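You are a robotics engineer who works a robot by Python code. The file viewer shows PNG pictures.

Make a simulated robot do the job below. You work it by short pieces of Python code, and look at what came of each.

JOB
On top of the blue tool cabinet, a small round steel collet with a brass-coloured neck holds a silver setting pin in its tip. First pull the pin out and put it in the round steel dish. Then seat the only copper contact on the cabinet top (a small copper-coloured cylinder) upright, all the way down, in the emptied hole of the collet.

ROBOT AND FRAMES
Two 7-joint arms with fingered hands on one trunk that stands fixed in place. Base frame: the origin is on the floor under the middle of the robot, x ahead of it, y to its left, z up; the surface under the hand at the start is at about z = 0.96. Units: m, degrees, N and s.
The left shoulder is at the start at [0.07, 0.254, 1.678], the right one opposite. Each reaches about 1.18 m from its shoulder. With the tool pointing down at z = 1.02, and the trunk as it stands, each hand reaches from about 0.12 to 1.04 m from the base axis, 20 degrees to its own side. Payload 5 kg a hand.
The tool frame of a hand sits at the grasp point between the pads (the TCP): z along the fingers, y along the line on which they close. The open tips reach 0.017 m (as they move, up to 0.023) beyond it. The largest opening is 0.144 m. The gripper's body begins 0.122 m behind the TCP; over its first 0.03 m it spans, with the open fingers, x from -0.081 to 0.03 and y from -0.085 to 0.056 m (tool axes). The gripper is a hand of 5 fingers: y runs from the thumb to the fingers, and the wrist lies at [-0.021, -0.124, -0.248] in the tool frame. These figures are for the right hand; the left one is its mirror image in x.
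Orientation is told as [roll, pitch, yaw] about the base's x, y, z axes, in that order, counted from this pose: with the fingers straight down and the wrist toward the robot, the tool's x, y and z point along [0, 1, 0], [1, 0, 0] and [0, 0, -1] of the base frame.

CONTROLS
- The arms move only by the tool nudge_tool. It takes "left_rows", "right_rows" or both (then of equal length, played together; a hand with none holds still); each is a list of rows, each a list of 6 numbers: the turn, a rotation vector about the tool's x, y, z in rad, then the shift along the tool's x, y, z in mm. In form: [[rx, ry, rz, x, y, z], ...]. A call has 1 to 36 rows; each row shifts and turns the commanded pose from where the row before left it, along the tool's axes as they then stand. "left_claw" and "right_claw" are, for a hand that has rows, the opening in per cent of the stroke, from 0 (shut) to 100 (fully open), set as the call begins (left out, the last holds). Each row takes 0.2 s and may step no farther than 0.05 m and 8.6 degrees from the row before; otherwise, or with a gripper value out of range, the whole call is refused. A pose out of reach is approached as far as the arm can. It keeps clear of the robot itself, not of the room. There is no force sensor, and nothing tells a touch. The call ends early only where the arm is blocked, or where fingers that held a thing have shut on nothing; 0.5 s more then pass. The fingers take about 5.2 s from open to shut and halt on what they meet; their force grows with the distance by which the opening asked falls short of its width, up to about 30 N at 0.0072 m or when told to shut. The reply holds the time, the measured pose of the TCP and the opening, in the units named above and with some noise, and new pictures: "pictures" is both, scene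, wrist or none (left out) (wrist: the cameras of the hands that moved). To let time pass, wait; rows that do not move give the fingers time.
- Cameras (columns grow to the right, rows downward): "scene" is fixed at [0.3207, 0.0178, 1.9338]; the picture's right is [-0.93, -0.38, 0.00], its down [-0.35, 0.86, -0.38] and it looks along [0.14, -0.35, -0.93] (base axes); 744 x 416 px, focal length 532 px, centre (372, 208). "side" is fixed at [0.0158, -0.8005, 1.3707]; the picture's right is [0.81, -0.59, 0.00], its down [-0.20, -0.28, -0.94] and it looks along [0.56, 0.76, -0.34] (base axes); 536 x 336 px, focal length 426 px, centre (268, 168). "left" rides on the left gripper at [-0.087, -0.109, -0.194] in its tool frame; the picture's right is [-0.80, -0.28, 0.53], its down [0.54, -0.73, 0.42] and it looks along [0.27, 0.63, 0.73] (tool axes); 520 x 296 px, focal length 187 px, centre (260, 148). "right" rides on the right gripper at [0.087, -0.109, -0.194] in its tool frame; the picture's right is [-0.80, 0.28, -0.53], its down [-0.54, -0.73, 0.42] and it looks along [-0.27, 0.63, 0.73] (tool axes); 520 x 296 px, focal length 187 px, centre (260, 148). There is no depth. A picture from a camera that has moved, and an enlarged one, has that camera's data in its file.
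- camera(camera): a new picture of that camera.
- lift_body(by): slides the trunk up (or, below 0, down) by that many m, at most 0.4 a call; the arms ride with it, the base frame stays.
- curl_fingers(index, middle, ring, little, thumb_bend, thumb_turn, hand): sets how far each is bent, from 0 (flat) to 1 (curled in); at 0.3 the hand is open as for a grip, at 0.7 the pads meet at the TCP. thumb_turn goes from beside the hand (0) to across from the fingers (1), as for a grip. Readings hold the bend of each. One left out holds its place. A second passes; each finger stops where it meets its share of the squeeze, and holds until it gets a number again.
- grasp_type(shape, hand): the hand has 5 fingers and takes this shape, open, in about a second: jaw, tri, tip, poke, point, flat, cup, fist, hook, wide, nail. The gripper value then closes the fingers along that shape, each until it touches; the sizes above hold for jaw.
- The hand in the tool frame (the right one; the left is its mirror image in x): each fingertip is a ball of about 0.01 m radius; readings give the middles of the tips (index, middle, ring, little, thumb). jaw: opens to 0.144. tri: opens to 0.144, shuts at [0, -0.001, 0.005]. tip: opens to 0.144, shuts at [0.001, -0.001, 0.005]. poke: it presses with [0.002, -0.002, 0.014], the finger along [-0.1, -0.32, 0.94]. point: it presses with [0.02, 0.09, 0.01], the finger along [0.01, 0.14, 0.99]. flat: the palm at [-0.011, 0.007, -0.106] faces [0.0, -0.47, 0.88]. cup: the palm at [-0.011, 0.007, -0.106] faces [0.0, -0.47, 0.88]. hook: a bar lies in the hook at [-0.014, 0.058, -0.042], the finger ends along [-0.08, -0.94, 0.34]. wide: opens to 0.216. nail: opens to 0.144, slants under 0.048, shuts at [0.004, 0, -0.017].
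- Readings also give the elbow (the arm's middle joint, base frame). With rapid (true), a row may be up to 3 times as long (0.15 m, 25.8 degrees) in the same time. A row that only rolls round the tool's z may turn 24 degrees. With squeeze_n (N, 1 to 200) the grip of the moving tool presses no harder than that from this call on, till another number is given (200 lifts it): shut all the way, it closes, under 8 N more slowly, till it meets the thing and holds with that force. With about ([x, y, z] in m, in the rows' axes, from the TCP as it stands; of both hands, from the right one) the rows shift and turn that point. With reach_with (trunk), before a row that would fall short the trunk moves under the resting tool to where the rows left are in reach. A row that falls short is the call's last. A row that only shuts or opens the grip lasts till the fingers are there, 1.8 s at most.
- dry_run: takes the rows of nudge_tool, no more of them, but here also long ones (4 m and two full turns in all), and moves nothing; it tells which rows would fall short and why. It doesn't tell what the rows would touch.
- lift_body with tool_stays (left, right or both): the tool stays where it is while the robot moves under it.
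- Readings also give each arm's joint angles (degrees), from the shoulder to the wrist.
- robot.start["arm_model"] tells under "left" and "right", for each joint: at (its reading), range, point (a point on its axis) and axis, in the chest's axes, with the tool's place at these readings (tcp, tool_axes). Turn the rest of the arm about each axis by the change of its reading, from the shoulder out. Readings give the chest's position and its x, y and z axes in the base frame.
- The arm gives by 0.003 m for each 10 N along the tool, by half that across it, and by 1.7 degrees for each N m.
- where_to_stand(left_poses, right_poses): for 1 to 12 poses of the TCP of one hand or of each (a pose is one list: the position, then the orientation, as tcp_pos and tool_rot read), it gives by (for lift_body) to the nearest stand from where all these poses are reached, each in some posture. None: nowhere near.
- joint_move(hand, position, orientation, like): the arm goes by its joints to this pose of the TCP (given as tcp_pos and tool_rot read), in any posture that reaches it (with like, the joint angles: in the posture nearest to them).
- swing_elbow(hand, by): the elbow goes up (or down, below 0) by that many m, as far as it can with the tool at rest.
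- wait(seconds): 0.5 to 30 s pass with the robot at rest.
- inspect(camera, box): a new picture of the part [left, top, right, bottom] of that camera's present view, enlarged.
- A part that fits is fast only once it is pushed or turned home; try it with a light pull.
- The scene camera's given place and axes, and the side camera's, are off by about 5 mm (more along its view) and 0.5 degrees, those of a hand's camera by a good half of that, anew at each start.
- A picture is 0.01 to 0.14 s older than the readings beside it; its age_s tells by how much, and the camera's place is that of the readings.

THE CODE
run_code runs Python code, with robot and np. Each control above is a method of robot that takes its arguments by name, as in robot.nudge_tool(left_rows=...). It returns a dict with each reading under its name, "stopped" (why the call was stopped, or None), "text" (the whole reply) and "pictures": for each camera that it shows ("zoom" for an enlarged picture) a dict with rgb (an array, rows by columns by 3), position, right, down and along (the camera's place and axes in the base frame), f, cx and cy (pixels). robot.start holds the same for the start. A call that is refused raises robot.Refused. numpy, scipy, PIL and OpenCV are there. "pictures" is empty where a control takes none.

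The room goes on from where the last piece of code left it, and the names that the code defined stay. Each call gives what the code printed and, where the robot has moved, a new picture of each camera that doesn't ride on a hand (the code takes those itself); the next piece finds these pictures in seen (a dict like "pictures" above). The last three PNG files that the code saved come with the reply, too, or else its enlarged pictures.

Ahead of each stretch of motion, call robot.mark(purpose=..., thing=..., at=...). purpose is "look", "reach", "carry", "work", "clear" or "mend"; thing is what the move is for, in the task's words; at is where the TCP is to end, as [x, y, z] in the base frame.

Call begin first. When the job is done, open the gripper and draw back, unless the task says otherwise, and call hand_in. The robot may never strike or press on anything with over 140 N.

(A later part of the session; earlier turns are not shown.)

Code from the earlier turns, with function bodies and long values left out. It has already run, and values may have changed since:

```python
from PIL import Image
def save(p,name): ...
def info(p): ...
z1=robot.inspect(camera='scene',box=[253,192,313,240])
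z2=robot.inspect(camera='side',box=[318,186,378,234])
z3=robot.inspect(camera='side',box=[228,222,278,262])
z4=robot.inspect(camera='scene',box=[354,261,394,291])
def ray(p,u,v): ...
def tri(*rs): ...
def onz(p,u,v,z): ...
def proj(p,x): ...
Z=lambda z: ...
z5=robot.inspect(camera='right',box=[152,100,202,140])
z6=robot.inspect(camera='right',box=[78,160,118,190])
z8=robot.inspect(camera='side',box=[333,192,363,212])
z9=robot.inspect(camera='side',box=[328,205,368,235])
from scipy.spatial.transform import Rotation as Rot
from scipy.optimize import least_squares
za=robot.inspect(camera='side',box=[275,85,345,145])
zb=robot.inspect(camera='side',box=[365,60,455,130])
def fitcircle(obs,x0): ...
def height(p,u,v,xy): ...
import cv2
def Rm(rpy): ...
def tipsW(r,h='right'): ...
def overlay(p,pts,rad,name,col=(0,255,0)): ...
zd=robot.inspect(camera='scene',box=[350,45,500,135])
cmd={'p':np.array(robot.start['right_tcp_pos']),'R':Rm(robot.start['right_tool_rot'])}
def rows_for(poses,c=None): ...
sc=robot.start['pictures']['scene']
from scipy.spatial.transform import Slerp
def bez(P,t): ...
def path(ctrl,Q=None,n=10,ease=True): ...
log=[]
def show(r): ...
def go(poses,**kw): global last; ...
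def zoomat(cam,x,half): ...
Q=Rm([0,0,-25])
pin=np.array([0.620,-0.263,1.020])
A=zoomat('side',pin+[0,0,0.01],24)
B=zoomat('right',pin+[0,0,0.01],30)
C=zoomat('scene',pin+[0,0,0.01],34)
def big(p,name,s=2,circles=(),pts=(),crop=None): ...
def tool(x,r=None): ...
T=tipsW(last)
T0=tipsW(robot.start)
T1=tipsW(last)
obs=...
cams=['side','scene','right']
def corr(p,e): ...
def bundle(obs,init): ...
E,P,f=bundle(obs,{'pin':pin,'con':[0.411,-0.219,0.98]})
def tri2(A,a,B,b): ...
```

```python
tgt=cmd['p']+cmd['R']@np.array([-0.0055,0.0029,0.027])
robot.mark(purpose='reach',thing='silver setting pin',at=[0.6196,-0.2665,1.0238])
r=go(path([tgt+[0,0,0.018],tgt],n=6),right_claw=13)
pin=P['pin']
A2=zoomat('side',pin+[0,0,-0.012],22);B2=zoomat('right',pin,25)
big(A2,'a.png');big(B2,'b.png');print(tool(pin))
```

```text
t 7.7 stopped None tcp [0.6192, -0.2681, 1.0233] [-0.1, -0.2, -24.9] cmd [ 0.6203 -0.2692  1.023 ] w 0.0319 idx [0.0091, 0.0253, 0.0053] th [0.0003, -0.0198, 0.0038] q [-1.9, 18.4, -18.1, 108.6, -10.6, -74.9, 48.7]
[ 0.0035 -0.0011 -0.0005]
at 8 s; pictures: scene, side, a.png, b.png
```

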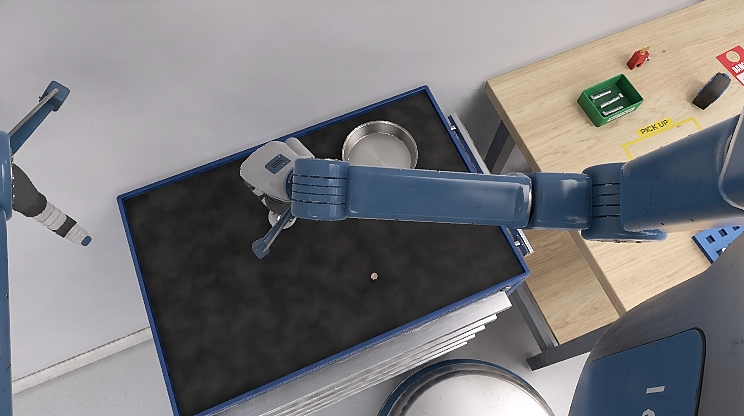

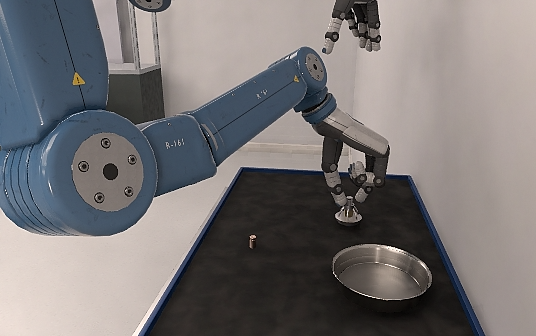

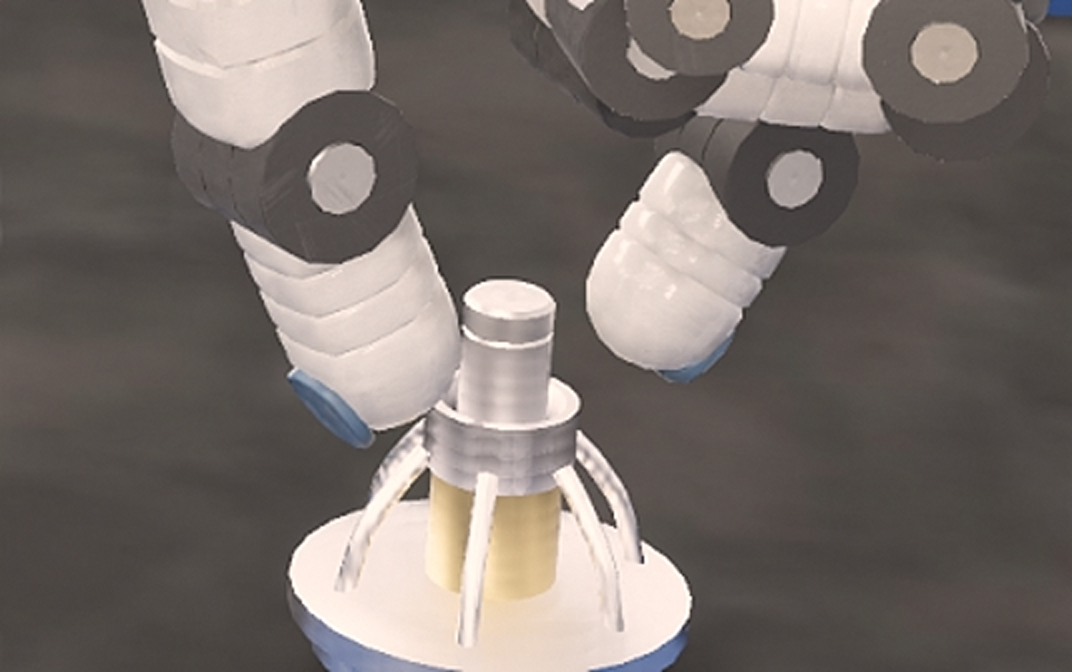

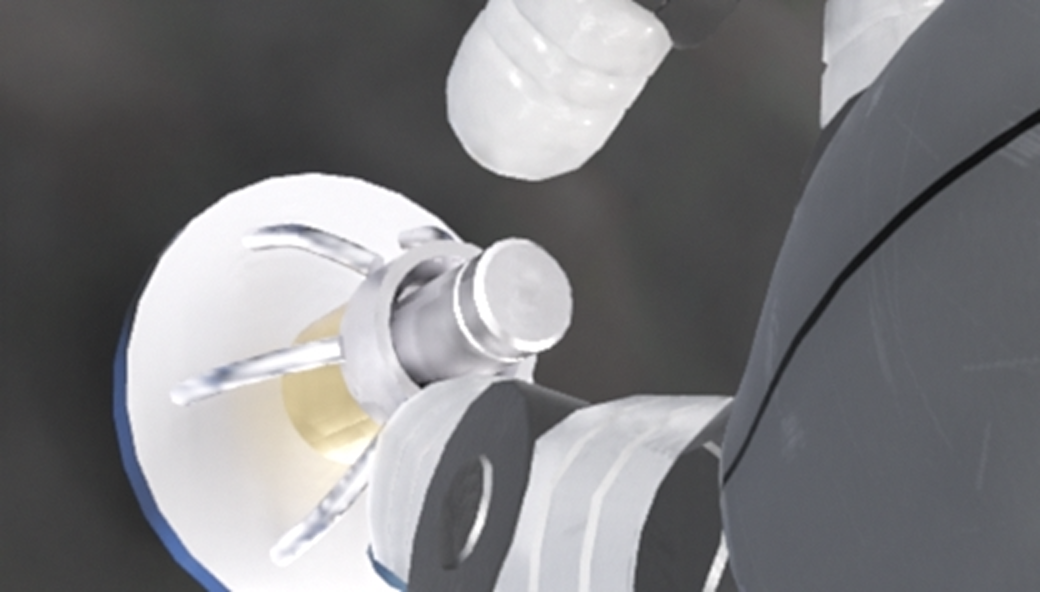

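```python
print(last['text'])
A3=zoomat('side',pin+[0.02,0,0.05],45);B3=Z(robot.inspect(camera='right',box=[220,90,380,200]))
big(A3,'a.png');big(B3,'b.png')
for n,a,b in [('thumb',(189,175),(233,236)),('index',(328,149),(265,48)),('pin',(254,149),(262,147))]:
    x,e=tri2(A2,a,B2,b);print(n,x,e,tool(x))
```

```text
time: 7.7
left_tcp_pos: [0.8325, -0.049, 1.2943]
left_tool_rot: [0.2, 0.2, 0.1]
left_gripper_width: 0.1436
left_shape: jaw
left_bend: [0.3, 0.3, 0.3, 0.3, 0.3, 0.97]
left_fingertips: [[-0.0096, 0.0811, 0.0054], [0.0157, 0.082, 0.0058], [0.0389, 0.0828, 0.0005], [0.0615, 0.0801, -0.0259], [0.0004, -0.0833, 0.0032]]
left_joint angles: [58.3, 12.9, -61.7, 86.8, 24.6, -86.5, 57.8]
left_elbow: [0.4738, 0.3282, 1.451]
right_tcp_pos: [0.6192, -0.2681, 1.0233]
right_tool_rot: [-0.1, -0.2, -24.9]
right_gripper_width: 0.0319
right_shape: tip
right_bend: [0.62, 0.93, 0.95, 0.96, 0.65, 1.0]
right_fingertips: [[0.0091, 0.0253, 0.0053], [-0.0201, -0.0051, -0.067], [-0.0346, -0.0098, -0.0784], [-0.0527, -0.011, -0.0872], [0.0003, -0.0198, 0.0038]]
right_joint angles: [-1.9, 18.4, -18.1, 108.6, -10.6, -74.9, 48.7]
right_elbow: [0.087, -0.3899, 1.2315]
right joints allow a turn about the tool's z of: [70.0, -250.0]
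trunk travel left (down, up): [-0.776, 0.164]
chest position: [0.0087, -0.0025, 1.6781]
chest axes: [[1.0, 0.0, -0.0051], [0.0, 1.0, 0.001], [0.0051, -0.001, 1.0]]
thumb [ 0.6013 -0.2588  1.0191] [0.0004, 0.0004] [ 0.0009 -0.0201  0.0041]
index [ 0.6435 -0.2697  1.0193] [0.0003, 0.0003] [0.0088 0.0227 0.004 ]
pin [ 0.6193 -0.2646  1.0238] [0.0, 0.0] [ 0.0032 -0.0014 -0.0005]
at 8 s; pictures: a.png, b.png
```

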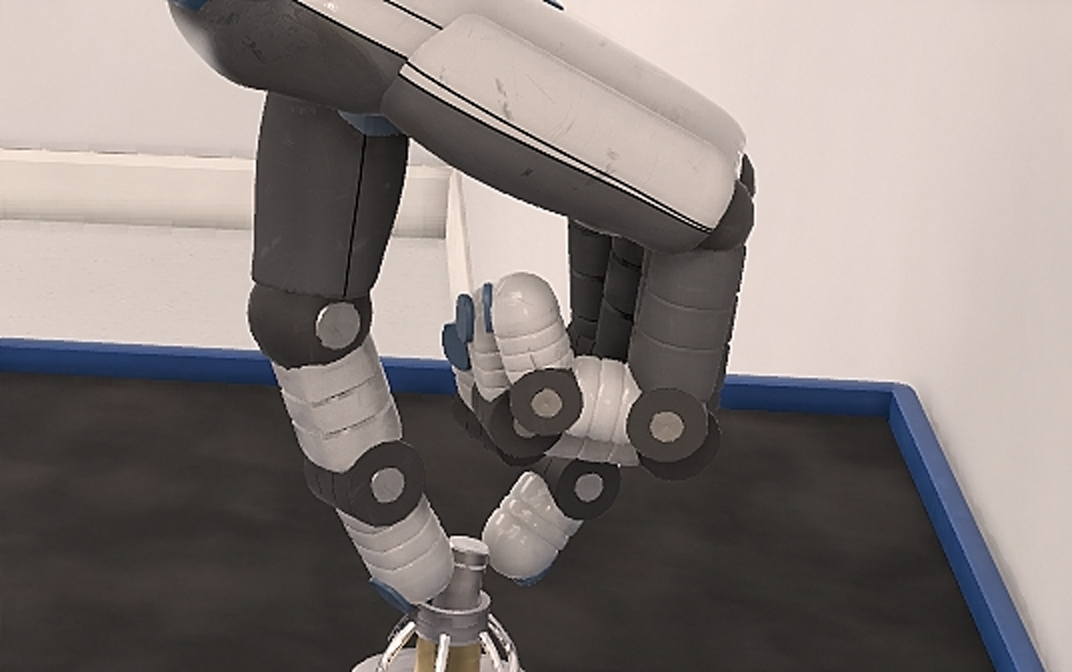

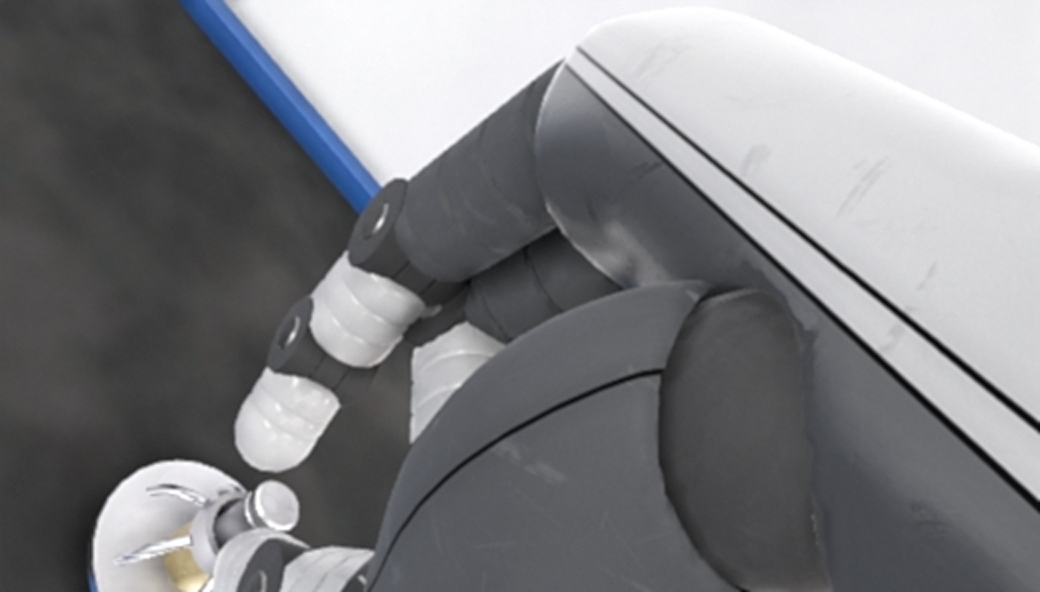

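```python
tgt=cmd['p']+cmd['R']@np.array([-0.0005,-0.0015,0.0])
r=go([(tgt,cmd['R'])]*3,right_claw=0,squeeze_n=7)
A2=zoomat('side',pin+[0,0,-0.02],24);B2=zoomat('right',pin,25)
big(A2,'a.png');big(B2,'b.png');print(tool(pin),r['right_fingertips'],r['right_bend'])
print(proj(corr(A2,E['side']),pin),proj(corr(B2,E['right']),pin))
```

```text
t 8.9 stopped stopped in row 3 (right hand): the held thing left the tool; the commanded pose is now the measured one tcp [0.6178, -0.2689, 1.0231] [-0.1, -0.2, -24.9] cmd [ 0.6187 -0.269   1.023 ] w 0.0126 idx [0.0019, 0.0233, 0.0063] th [0.0, -0.009, 0.0038] q [-2.1, 18.4, -18.1, 108.7, -10.7, -74.9, 48.7]
time: 8.9
left_tcp_pos: [0.8326, -0.049, 1.2943]
left_tool_rot: [0.2, 0.2, 0.1]
left_gripper_width: 0.1436
left_shape: jaw
left_bend: [0.3, 0.3, 0.3, 0.3, 0.3, 0.97]
left_fingertips: [[-0.0096, 0.0811, 0.0054], [0.0157, 0.082, 0.0058], [0.0389, 0.0828, 0.0005], [0.0615, 0.0801, -0.0259], [0.0004, -0.0833, 0.0032]]
left_joint angles: [58.3, 12.9, -61.7, 86.8, 24.6, -86.4, 57.8]
left_elbow: [0.4738, 0.3282, 1.451]
right_tcp_pos: [0.6178, -0.2689, 1.0231]
right_tool_rot: [-0.1, -0.2, -24.9]
right_gripper_width: 0.0126
right_shape: tip
right_bend: [0.61, 0.93, 0.95, 0.96, 0.72, 1.0]
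right_fingertips: [[0.0019, 0.0233, 0.0063], [-0.0146, -0.0062, -0.0673], [-0.0346, -0.0098, -0.0784], [-0.0521, -0.0115, -0.0879], [0.0, -0.009, 0.0038]]
right_joint angles: [-2.1, 18.4, -18.1, 108.7, -10.7, -74.9, 48.7]
right_elbow: [0.0871, -0.3906, 1.2269]
right joints allow a turn about the tool's z of: [70.0, -250.0]
trunk travel left (down, up): [-0.776, 0.164]
chest position: [0.0088, -0.0025, 1.6781]
chest axes: [[1.0, 0.0, -0.0051], [0.0, 1.0, 0.0009], [0.0051, -0.0009, 1.0]]
stopped in row 3 (right hand): the held thing left the tool; the commanded pose is now the measured one
[ 0.0048 -0.0002 -0.0007] [[0.0019, 0.0233, 0.0063], [-0.0146, -0.0062, -0.0673], [-0.0346, -0.0098, -0.0784], [-0.0521, -0.0115, -0.0879], [0.0, -0.009, 0.0038]] [0.61, 0.93, 0.95, 0.96, 0.72, 1.0]
[255.7071 122.1848] [259.9436 147.5798]
at 9 s; pictures: scene, side, a.png, b.png
```

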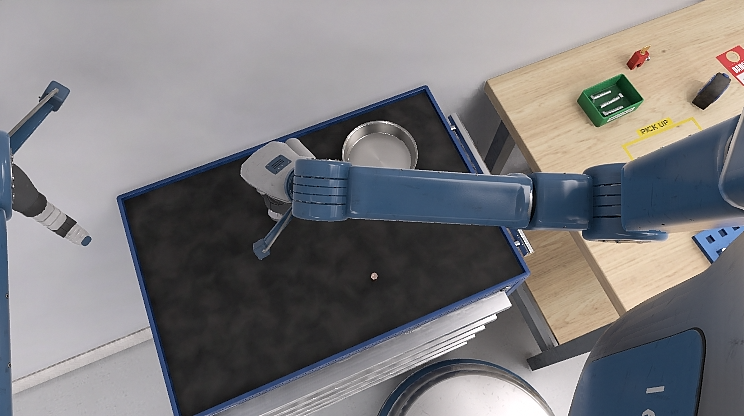

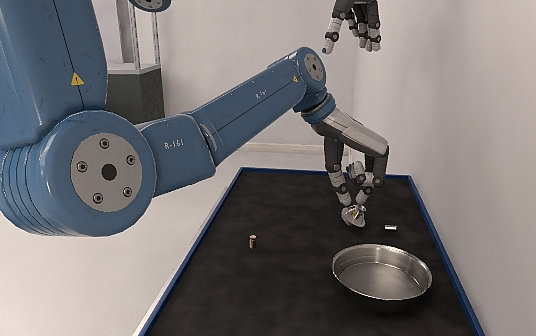

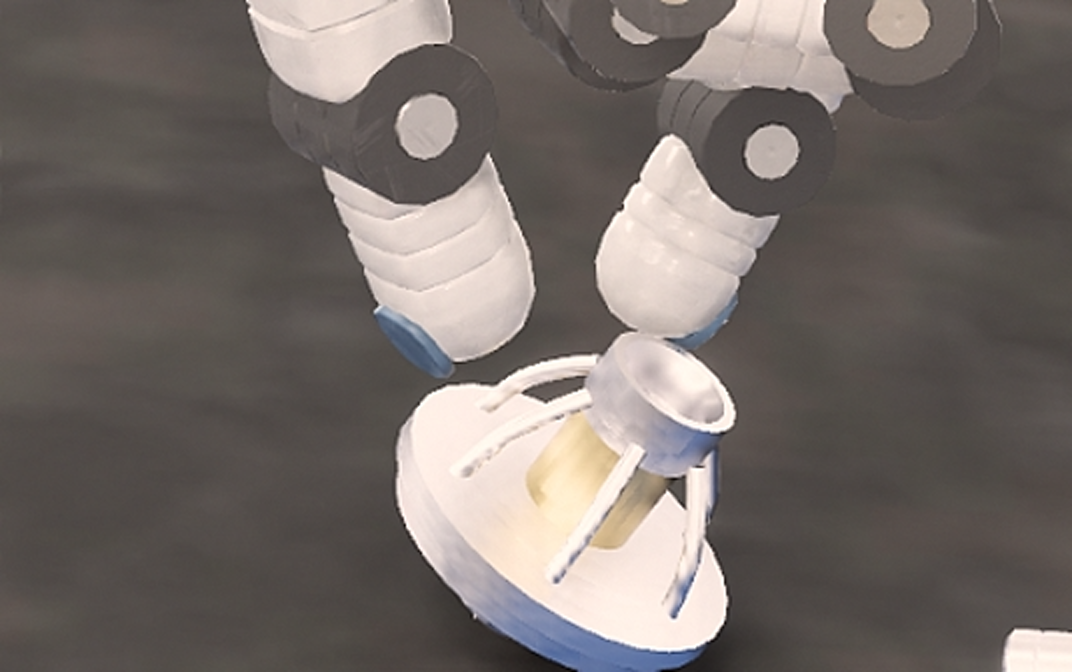

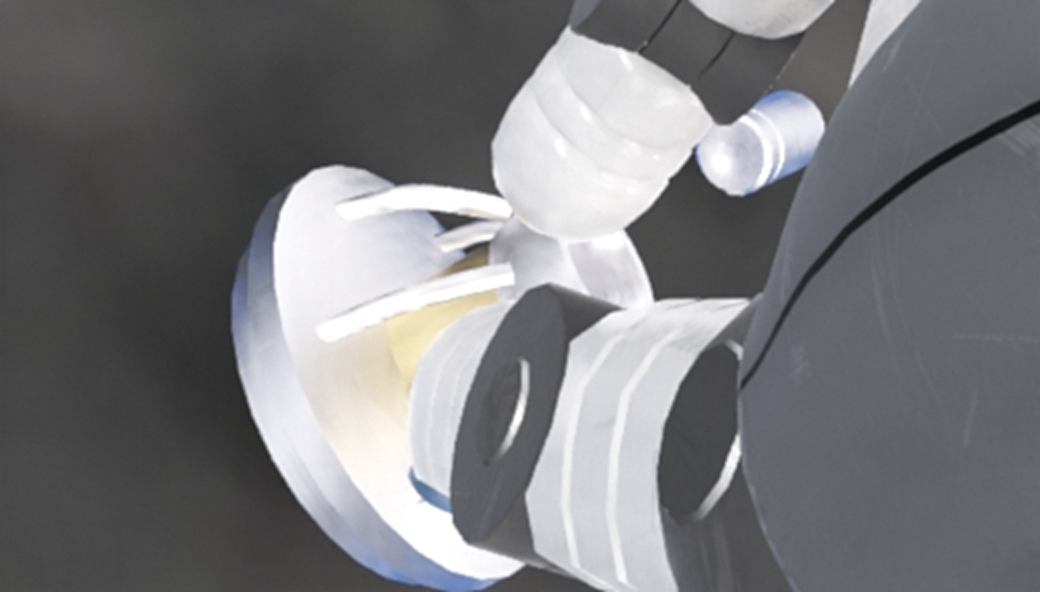

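```python
s=robot.camera(camera='side');print(s['text'])
A3=Z(robot.inspect(camera='side',box=[325,190,425,252]));B3=Z(robot.inspect(camera='right',box=[200,130,340,220]))
C3=Z(robot.inspect(camera='scene',box=[220,120,360,240]))
big(A3,'a.png');big(B3,'b.png');
L3=robot.camera(camera='left')['pictures']['left'];big(C3,'c.png',1)
```

```text
taken
at 11 s; pictures: a.png, b.png, c.png
```

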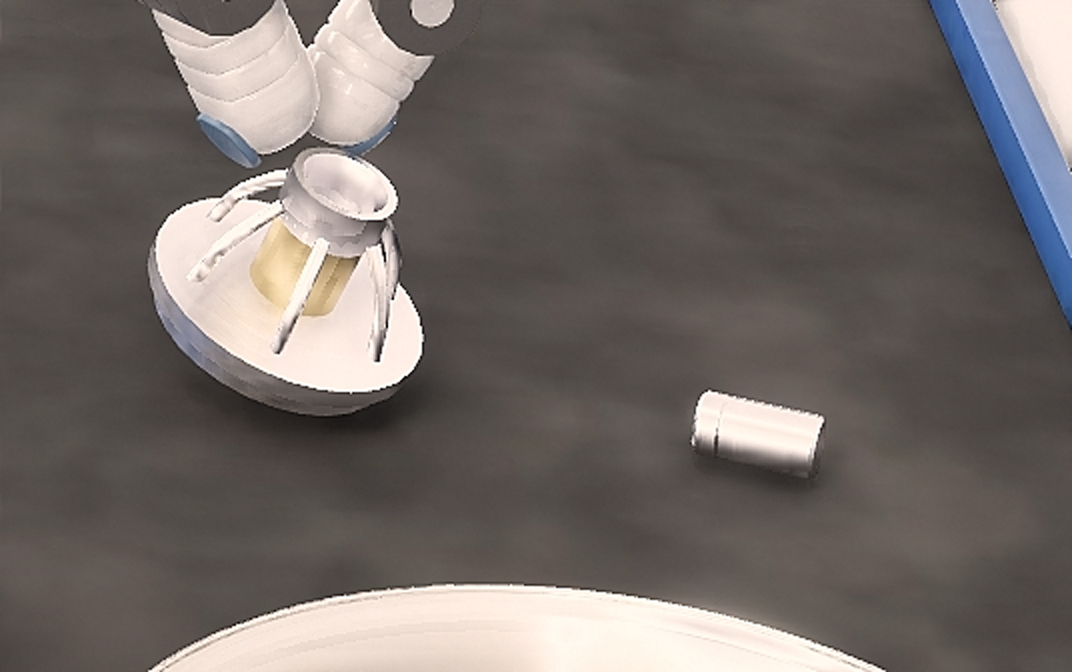

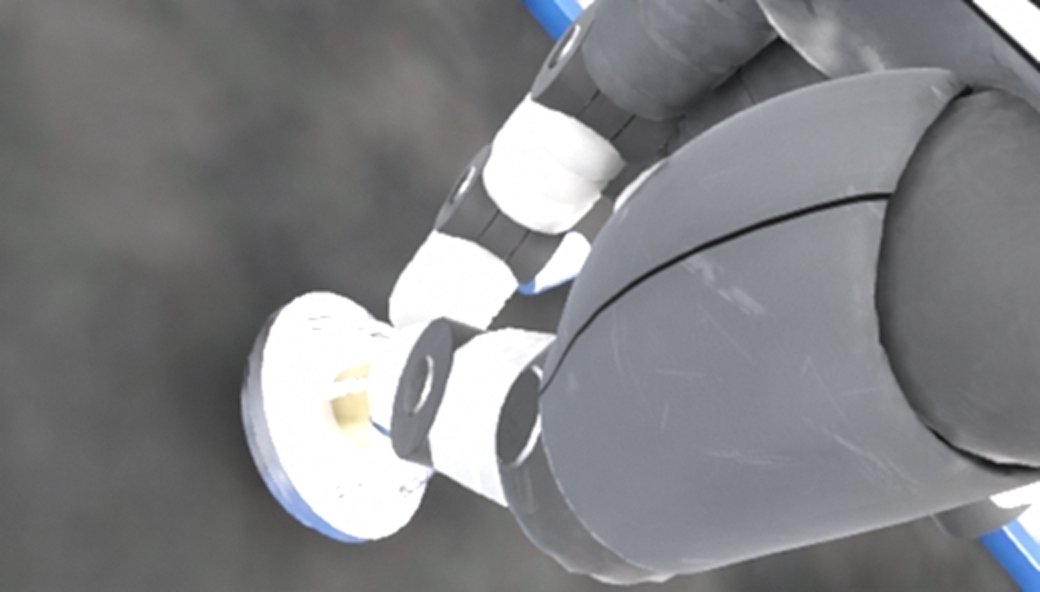

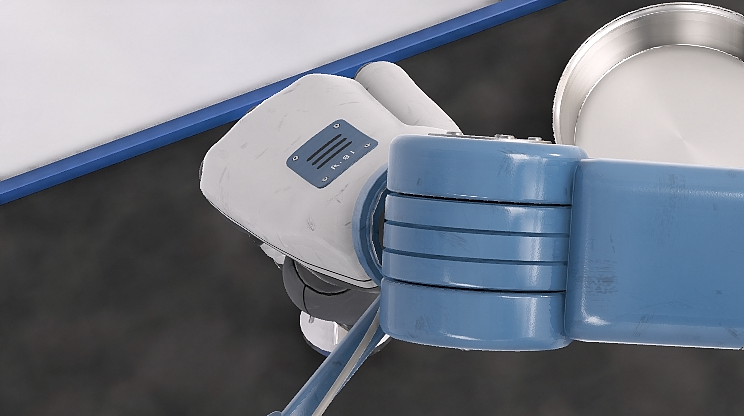

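```python
A4=Z(robot.inspect(camera='side',box=[326,197,378,231]));B4=Z(robot.inspect(camera='right',box=[218,168,278,216]))
big(A4,'a.png');big(B4,'b.png')
L4=Z(robot.inspect(camera='left',box=[460,256,520,296]));big(L4,'c.png')
xy=pin[:2]
for n,p,u,v in [('pin top',Z(z8),296,97),('ring top',Z(z8),288,203),('disc',Z(z9),274,131),('foot',Z(z9),266,226)]: print(n,height(corr(p,E['side']),u,v,xy))
for n,u,v in [('top',267,125),('bot',268,207)]: print(n,height(corr(Z(z3),E['side']),u,v,P['con'][:2]))
```

```text
pin top [ 0.6197 -0.2645  1.0235]
ring top [ 0.6197 -0.2644  1.0087]
disc [ 0.6198 -0.2646  0.9805]
foot [ 0.6197 -0.2644  0.9609]
top [ 0.4111 -0.2202  0.9832]
bot [ 0.411  -0.2201  0.9625]
at 13 s; pictures: a.png, b.png, c.png
```

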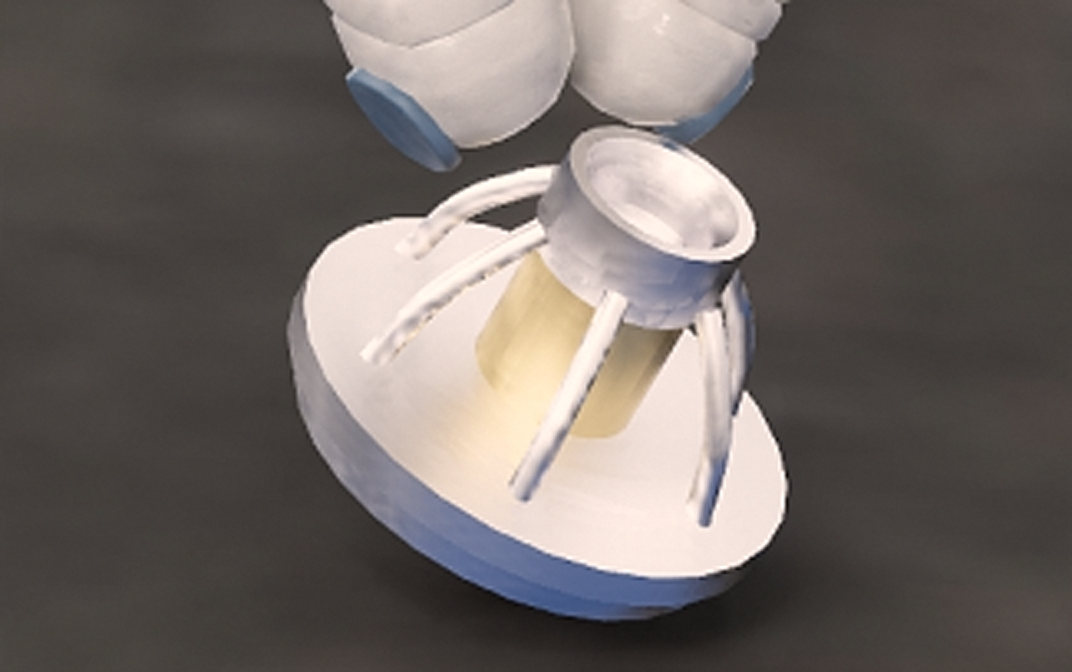

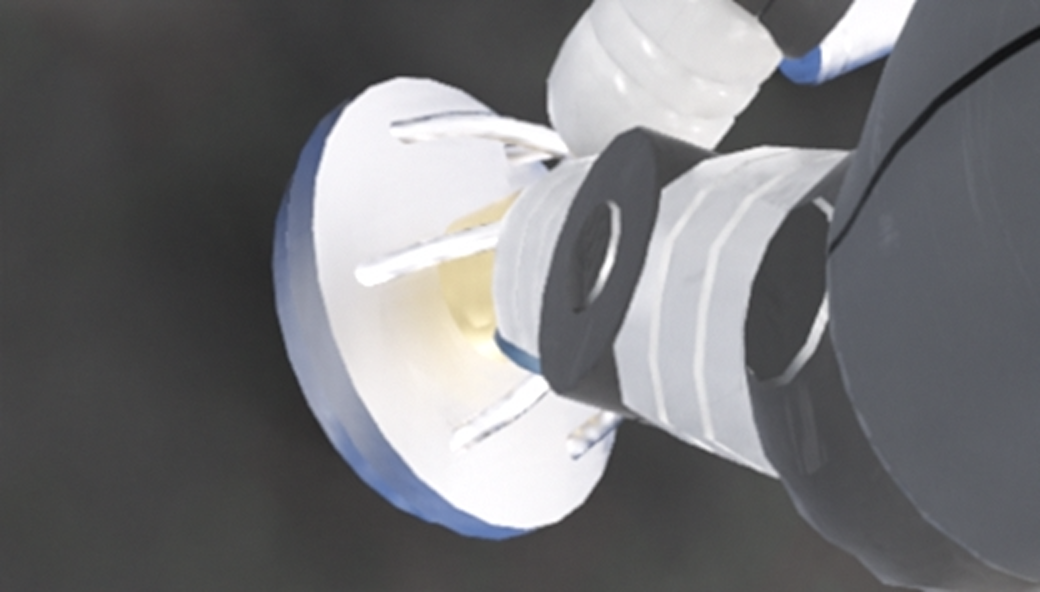

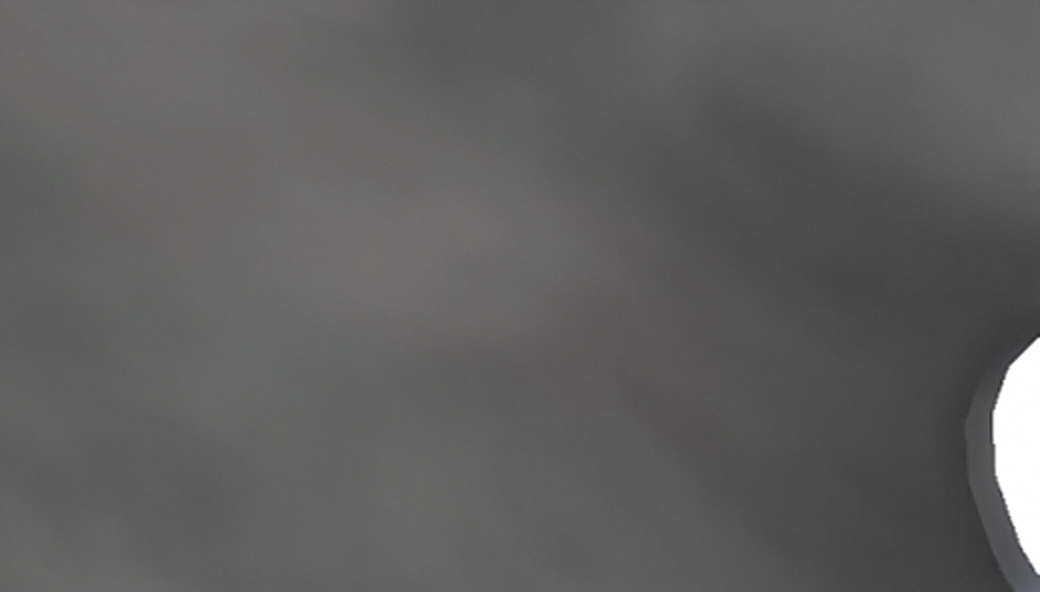

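```python
def axis_from(a): 
    v=np.array([a[0],a[1],1.]);return v/np.linalg.norm(v)
def circ_res(p,cam,uv,c,n,rad):
    q=corr(p,E[cam]) if cam in E else p
    e1=np.cross(n,[1,0,0.]);e1/=np.linalg.norm(e1);e2=np.cross(n,e1)
    th=np.linspace(0,2*np.pi,721)[:,None]
    X=c+rad*(np.cos(th)*e1+np.sin(th)*e2)-np.array(q['position']);w=X@np.array(q['along'])
    U=np.c_[q['cx']+q['f']*(X@np.array(q['right']))/w,q['cy']+q['f']*(X@np.array(q['down']))/w]
    d=cv2.pointPolygonTest(U.astype(np.float32).reshape(-1,1,2),(float(uv[0]),float(uv[1])),True)
    return d*w.mean()/q['f']*1000
def fitcollet(ob,x0):
    def res(x):
        n=axis_from(x[3:5]);c=x[:3]
        return [circ_res(p,cam,uv,c+h*n,n,rad) for p,cam,uv,h,rad in ob]
    s=least_squares(res,x0,diff_step=None,jac=lambda x:np.array([(np.array(res(x+d))-np.array(res(x-d)))/(2*d.sum()) for d in np.diag([1e-4]*3+[3e-3]*2)]).T)
    n=axis_from(s.x[3:5]);print('disc',s.x[:3],'axis',n,'tilt',np.degrees(np.arccos(n[2])),'az',np.degrees(np.arctan2(n[1],n[0])),np.round(s.fun,1))
    return s.x[:3],n
RD,RR,HR=0.0272,0.0105,0.0282
ob=[(A4,'side',np.array(q)/2,0,RD) for q in [(303,290),(410,217),(788,492),(680,577),(480,519),(340,236),(760,557)]]+[(A4,'side',np.array(q)/2,HR,RR) for q in [(620,126),(756,228),(705,262),(568,160)]]+[(B4,'right',np.array(q)/2,0,RD) for q in [(402,77),(314,215),(530,528),(385,420),(600,475),(480,105)]]
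cc,nn=fitcollet(ob,[0.62,-0.27,0.983,0.1,-0.5])
A5=Z(robot.inspect(camera='side',box=[325,190,425,252]));big(A5,'a.png')
```

```text
disc [ 0.6225 -0.273   0.9824] axis [ 0.1385 -0.3737  0.9171] tilt 23.488092995380587 az -69.65786358083929 [-0.1  0.1 -0.   0.3  0.1  0.1 -0.1  0.3  0.5 -0.1 -0.4 -0.1  0.   0.
  0.9  0.2  0.2]
at 13 s; pictures: a.png
```

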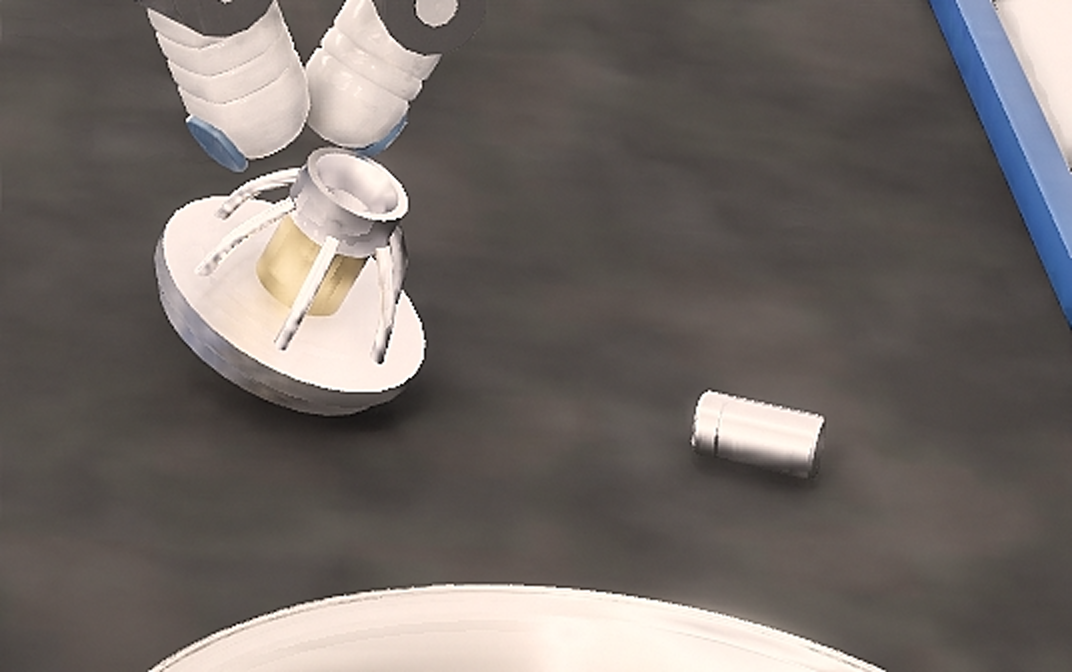

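```python
cmd['p']=np.array(last['right_tcp_pos']);cmd['R']=Rm(last['right_tool_rot'])
d=np.array([np.cos(np.radians(110)),np.sin(np.radians(110)),0])
p0=cmd['p'].copy()
poses=[(p0+d*0.002*i+[0,0,0.00003*i*i],cmd['R']) for i in range(1,11)]
p1=poses[-1][0]
poses+=[(p1+d*0.001+[0,0,h],cmd['R']) for h in (0.003,0.010,0.020,0.030,0.036)]
robot.mark(purpose='mend',thing='steel collet',at=[float(a) for a in poses[-1][0]])
r=go(poses)
A5=Z(robot.inspect(camera='side',box=[315,180,415,242]));big(A5,'a.png')
B5=Z(robot.inspect(camera='right',box=[200,130,340,220]));big(B5,'b.png')
```

```text
t 16.7 stopped None tcp [0.6107, -0.249, 1.0617] [-0.1, -0.3, -24.9] cmd [ 0.6106 -0.2492  1.0621] w 0.0 idx [0.0021, 0.0101, 0.0056] th [-0.0004, -0.0065, 0.0045] q [-1.6, 17.0, -18.7, 113.7, -11.7, -80.6, 47.5]
at 17 s; pictures: scene, side, a.png, b.png
```

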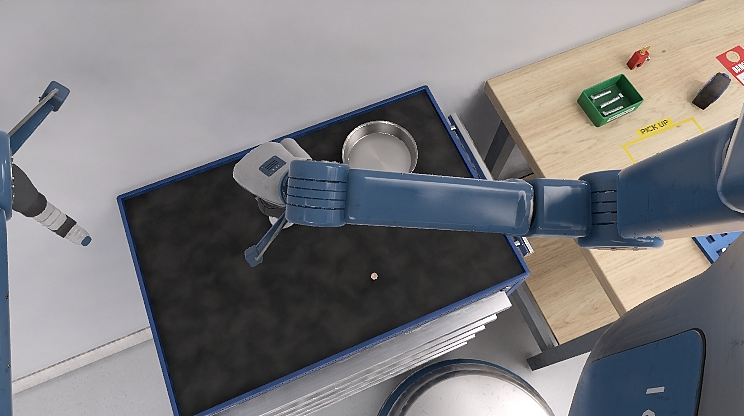

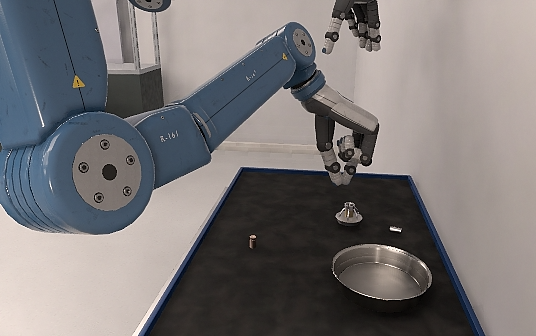

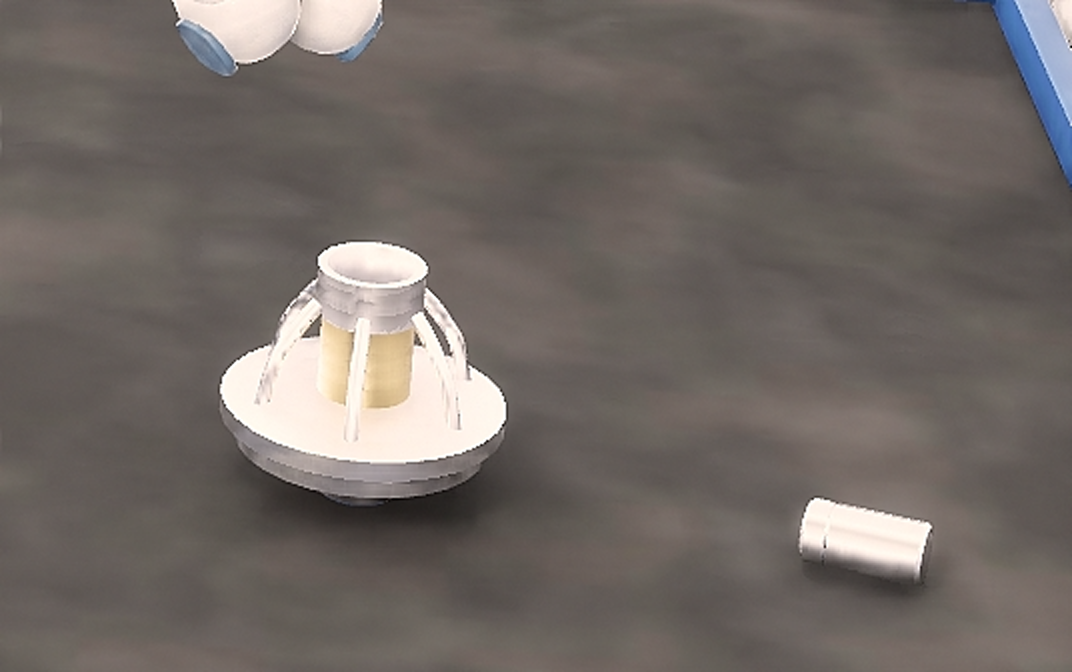

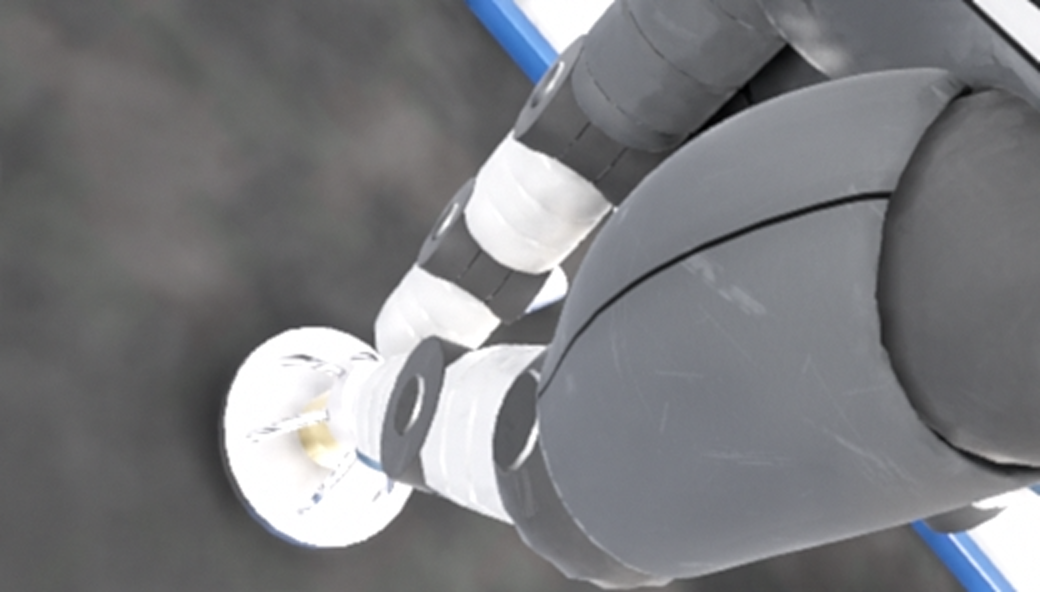

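```python
ZT=0.9625
A6=Z(robot.inspect(camera='side',box=[382,220,410,238]));big(A6,'a.png')
q=corr(A5,E['side'])
a=onz(q,811/2,528/2,ZT+.006);b=onz(q,924/2,552/2,ZT+.006);print(a,b,(a+b)/2,np.linalg.norm(b-a),np.degrees(np.arctan2(*(b-a)[[1,0]])))
print('ring',onz(q,372/2,264/2,1.0087))
W=Z(robot.inspect(camera='scene',box=[0,300,170,400]));big(W,'b.png',1)
W2=Z(robot.inspect(camera='side',box=[330,130,480,300]));big(W2,'c.png',2)
```

```text
[ 0.6653 -0.3369  0.9685] [ 0.6744 -0.3553  0.9685] [ 0.6699 -0.3461  0.9685] 0.020611660116530057 -63.805021950678984
ring [ 0.6201 -0.2652  1.0087]
at 17 s; pictures: a.png, b.png, c.png
```

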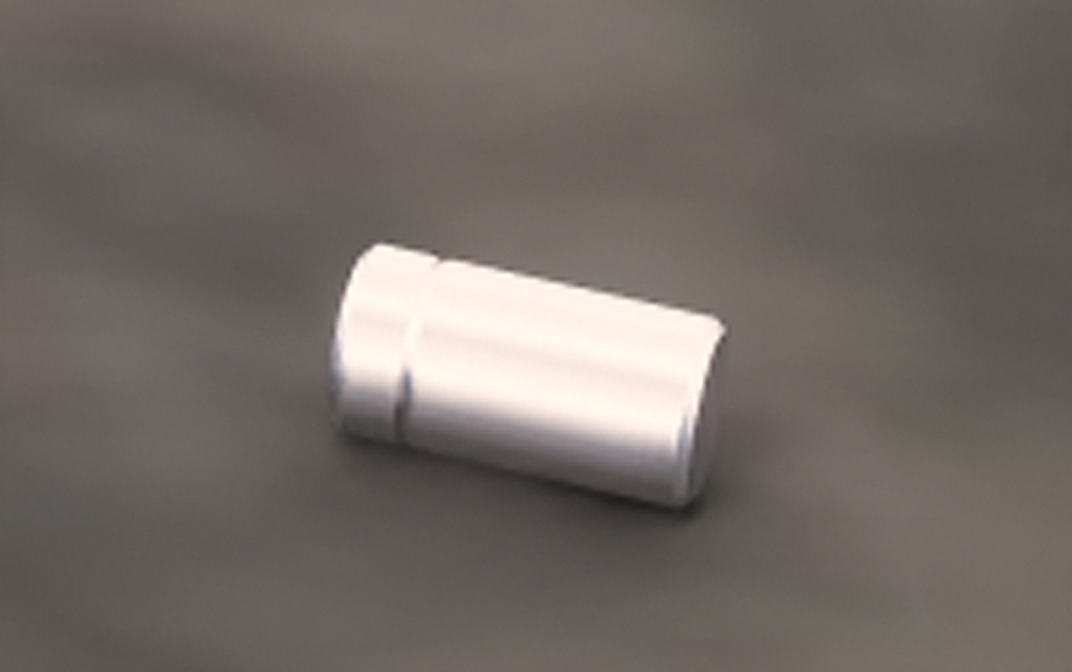

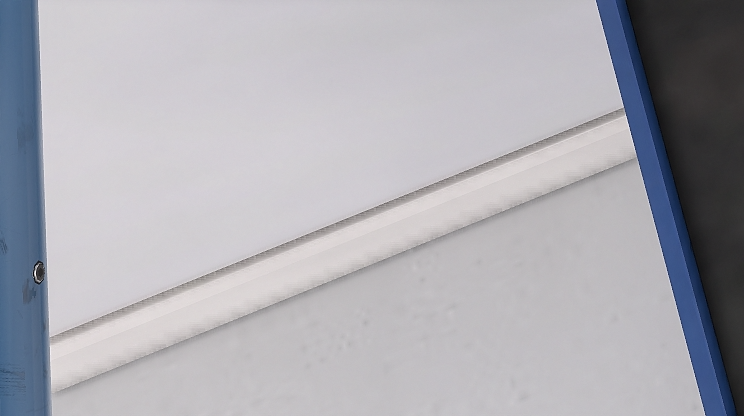

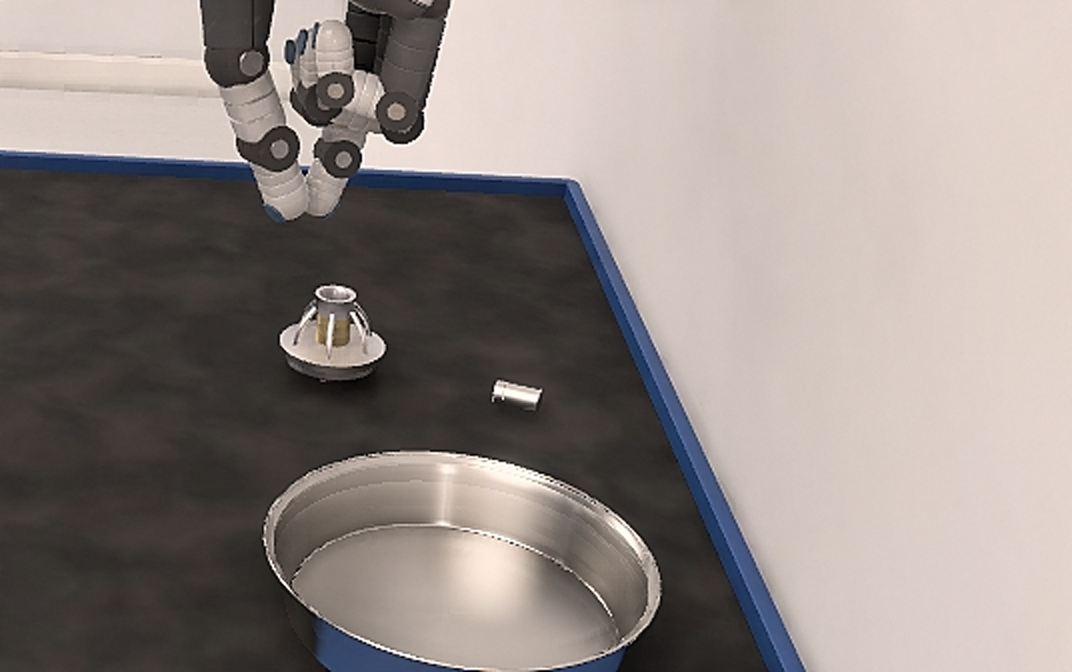

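```python
Wc=corr(W,E['scene'])
for uv in [(55,392),(635,158)]:
    x=onz(Wc,*uv,0);print('floor edge',x,x[0]-x[1])
for h in (0.06,0.08,0.1,0.12):
    print(h,[round(float(onz(Wc,*uv,h)@[1,-1,0]),4) for uv in [(50,338),(622,108),(52,360),(627,128)]])
WL=Z(robot.inspect(camera='left',box=[230,150,370,230]));big(WL,'a.png',2)
WS=Z(robot.inspect(camera='side',box=[280,120,400,190]));big(WS,'b.png',2)
WR=robot.camera(camera='right')['pictures']['right'];big(WR,'c.png',2)
q=corr(A6,E['side'])
a=onz(q,362/2,338/2,ZT+.006);b=onz(q,702/2,413/2,ZT+.006);print(a,b,(a+b)/2,np.linalg.norm(b-a),np.degrees(np.arctan2(*(b-a)[[1,0]])))
print('cab corner',tri(ray(corr(W2,E['side']),579/2,178/2),ray(corr(sc,E['scene']),117,196)))
```

```text
floor edge [1.4975 0.3876 0.    ] 1.1098633613984719
floor edge [1.153  0.0425 0.    ] 1.1105043716561591
0.06 [1.1465, 1.1487, 1.1212, 1.1233]
0.08 [1.1375, 1.1396, 1.1125, 1.1146]
0.1 [1.1285, 1.1306, 1.1038, 1.1058]
0.12 [1.1195, 1.1216, 1.095, 1.097]
[ 0.6647 -0.3372  0.9685] [ 0.6736 -0.356   0.9685] [ 0.6691 -0.3466  0.9685] 0.020833771068468034 -64.79516044287236
cab corner (array([ 0.9442, -0.1823,  0.9728]), [0.0009, 0.0009])
at 17 s; pictures: a.png, b.png, c.png
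```

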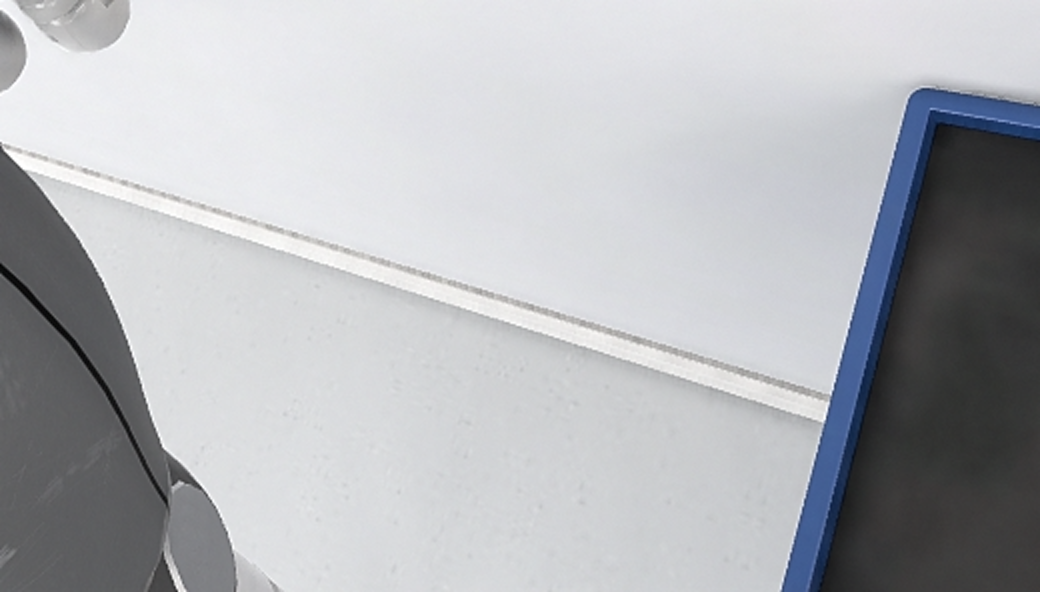

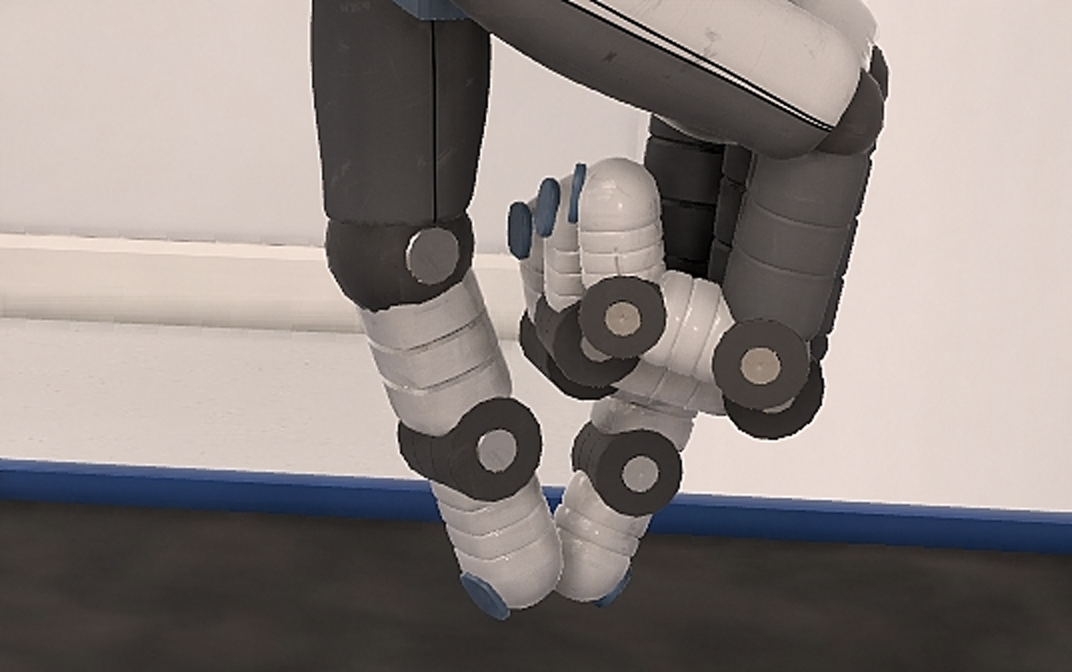

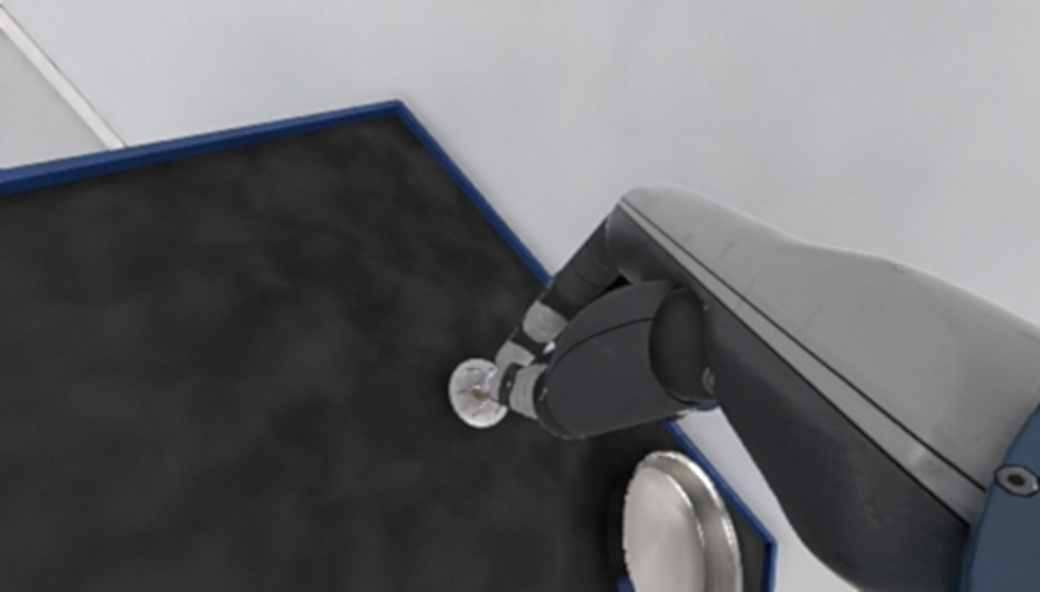

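```python
pinL=np.array([0.6695,-0.3463,ZT+0.006])
hp=np.array([[-0.082,0.056,-0.11],[-0.075,0.052,-0.05],[0,0.091,0.005],[-0.01,0.08,-0.05],[-0.082,-0.02,-0.18],[-0.075,-0.124,-0.248],[-0.082,-0.094,-0.184]])
def wallgap(p,R): 
    X=p+hp@R.T;return float(((1.128-(X[:,0]-X[:,1]))/2**.5).min())
for tilt in (-15,-20,-25):
    Qp=Rm([0,0,25.5])@Rot.from_euler('y',tilt,degrees=True).as_matrix()
    hov=pinL+[0,0,0.035]-Qp@np.array([0.004,0,-0.015])
    ps=path([[0.65,-0.32,1.062],hov],Qp,n=20)
    print(tilt,Qp[:,2],hov,[round(wallgap(*p),3) for p in ps])
    print(robot.dry_run(right_rows=rows_for(ps+[(hov-[0,0,0.03],Qp)]))['text'])
```

```text
-15 [ 0.1114 -0.2336 -0.9659] [ 0.6728 -0.3533  0.99  ] [0.103, 0.101, 0.098, 0.093, 0.085, 0.076, 0.066, 0.056, 0.046, 0.037, 0.028, 0.021, 0.014, 0.009, 0.005, 0.003, 0.001, -0.001, -0.001, -0.001]
every row is in reach
right fingertips at the last pose, as now bent (base frame): [[0.681, -0.349, 0.954], [0.664, -0.348, 1.036], [0.669, -0.367, 1.052], [0.674, -0.38, 1.064], [0.666, -0.357, 0.956]]
-20 [ 0.1472 -0.3087 -0.9397] [ 0.6733 -0.3543  0.9908] [0.103, 0.101, 0.098, 0.093, 0.086, 0.077, 0.068, 0.059, 0.049, 0.04, 0.031, 0.024, 0.017, 0.013, 0.009, 0.007, 0.005, 0.004, 0.003, 0.003]
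every row is in reach
right fingertips at the last pose, as now bent (base frame): [[0.682, -0.35, 0.955], [0.662, -0.343, 1.035], [0.666, -0.361, 1.054], [0.67, -0.373, 1.067], [0.667, -0.358, 0.957]]
-25 [ 0.1819 -0.3814 -0.9063] [ 0.6738 -0.3553  0.9916] [0.103, 0.101, 0.098, 0.093, 0.087, 0.079, 0.07, 0.061, 0.051, 0.042, 0.034, 0.027, 0.021, 0.017, 0.014, 0.011, 0.01, 0.009, 0.009, 0.008]
every row is in reach
right fingertips at the last pose, as now bent (base frame): [[0.682, -0.351, 0.956], [0.66, -0.338, 1.035], [0.663, -0.355, 1.055], [0.667, -0.365, 1.069], [0.668, -0.36, 0.958]]
at 17 s; pictures: scene, side
```

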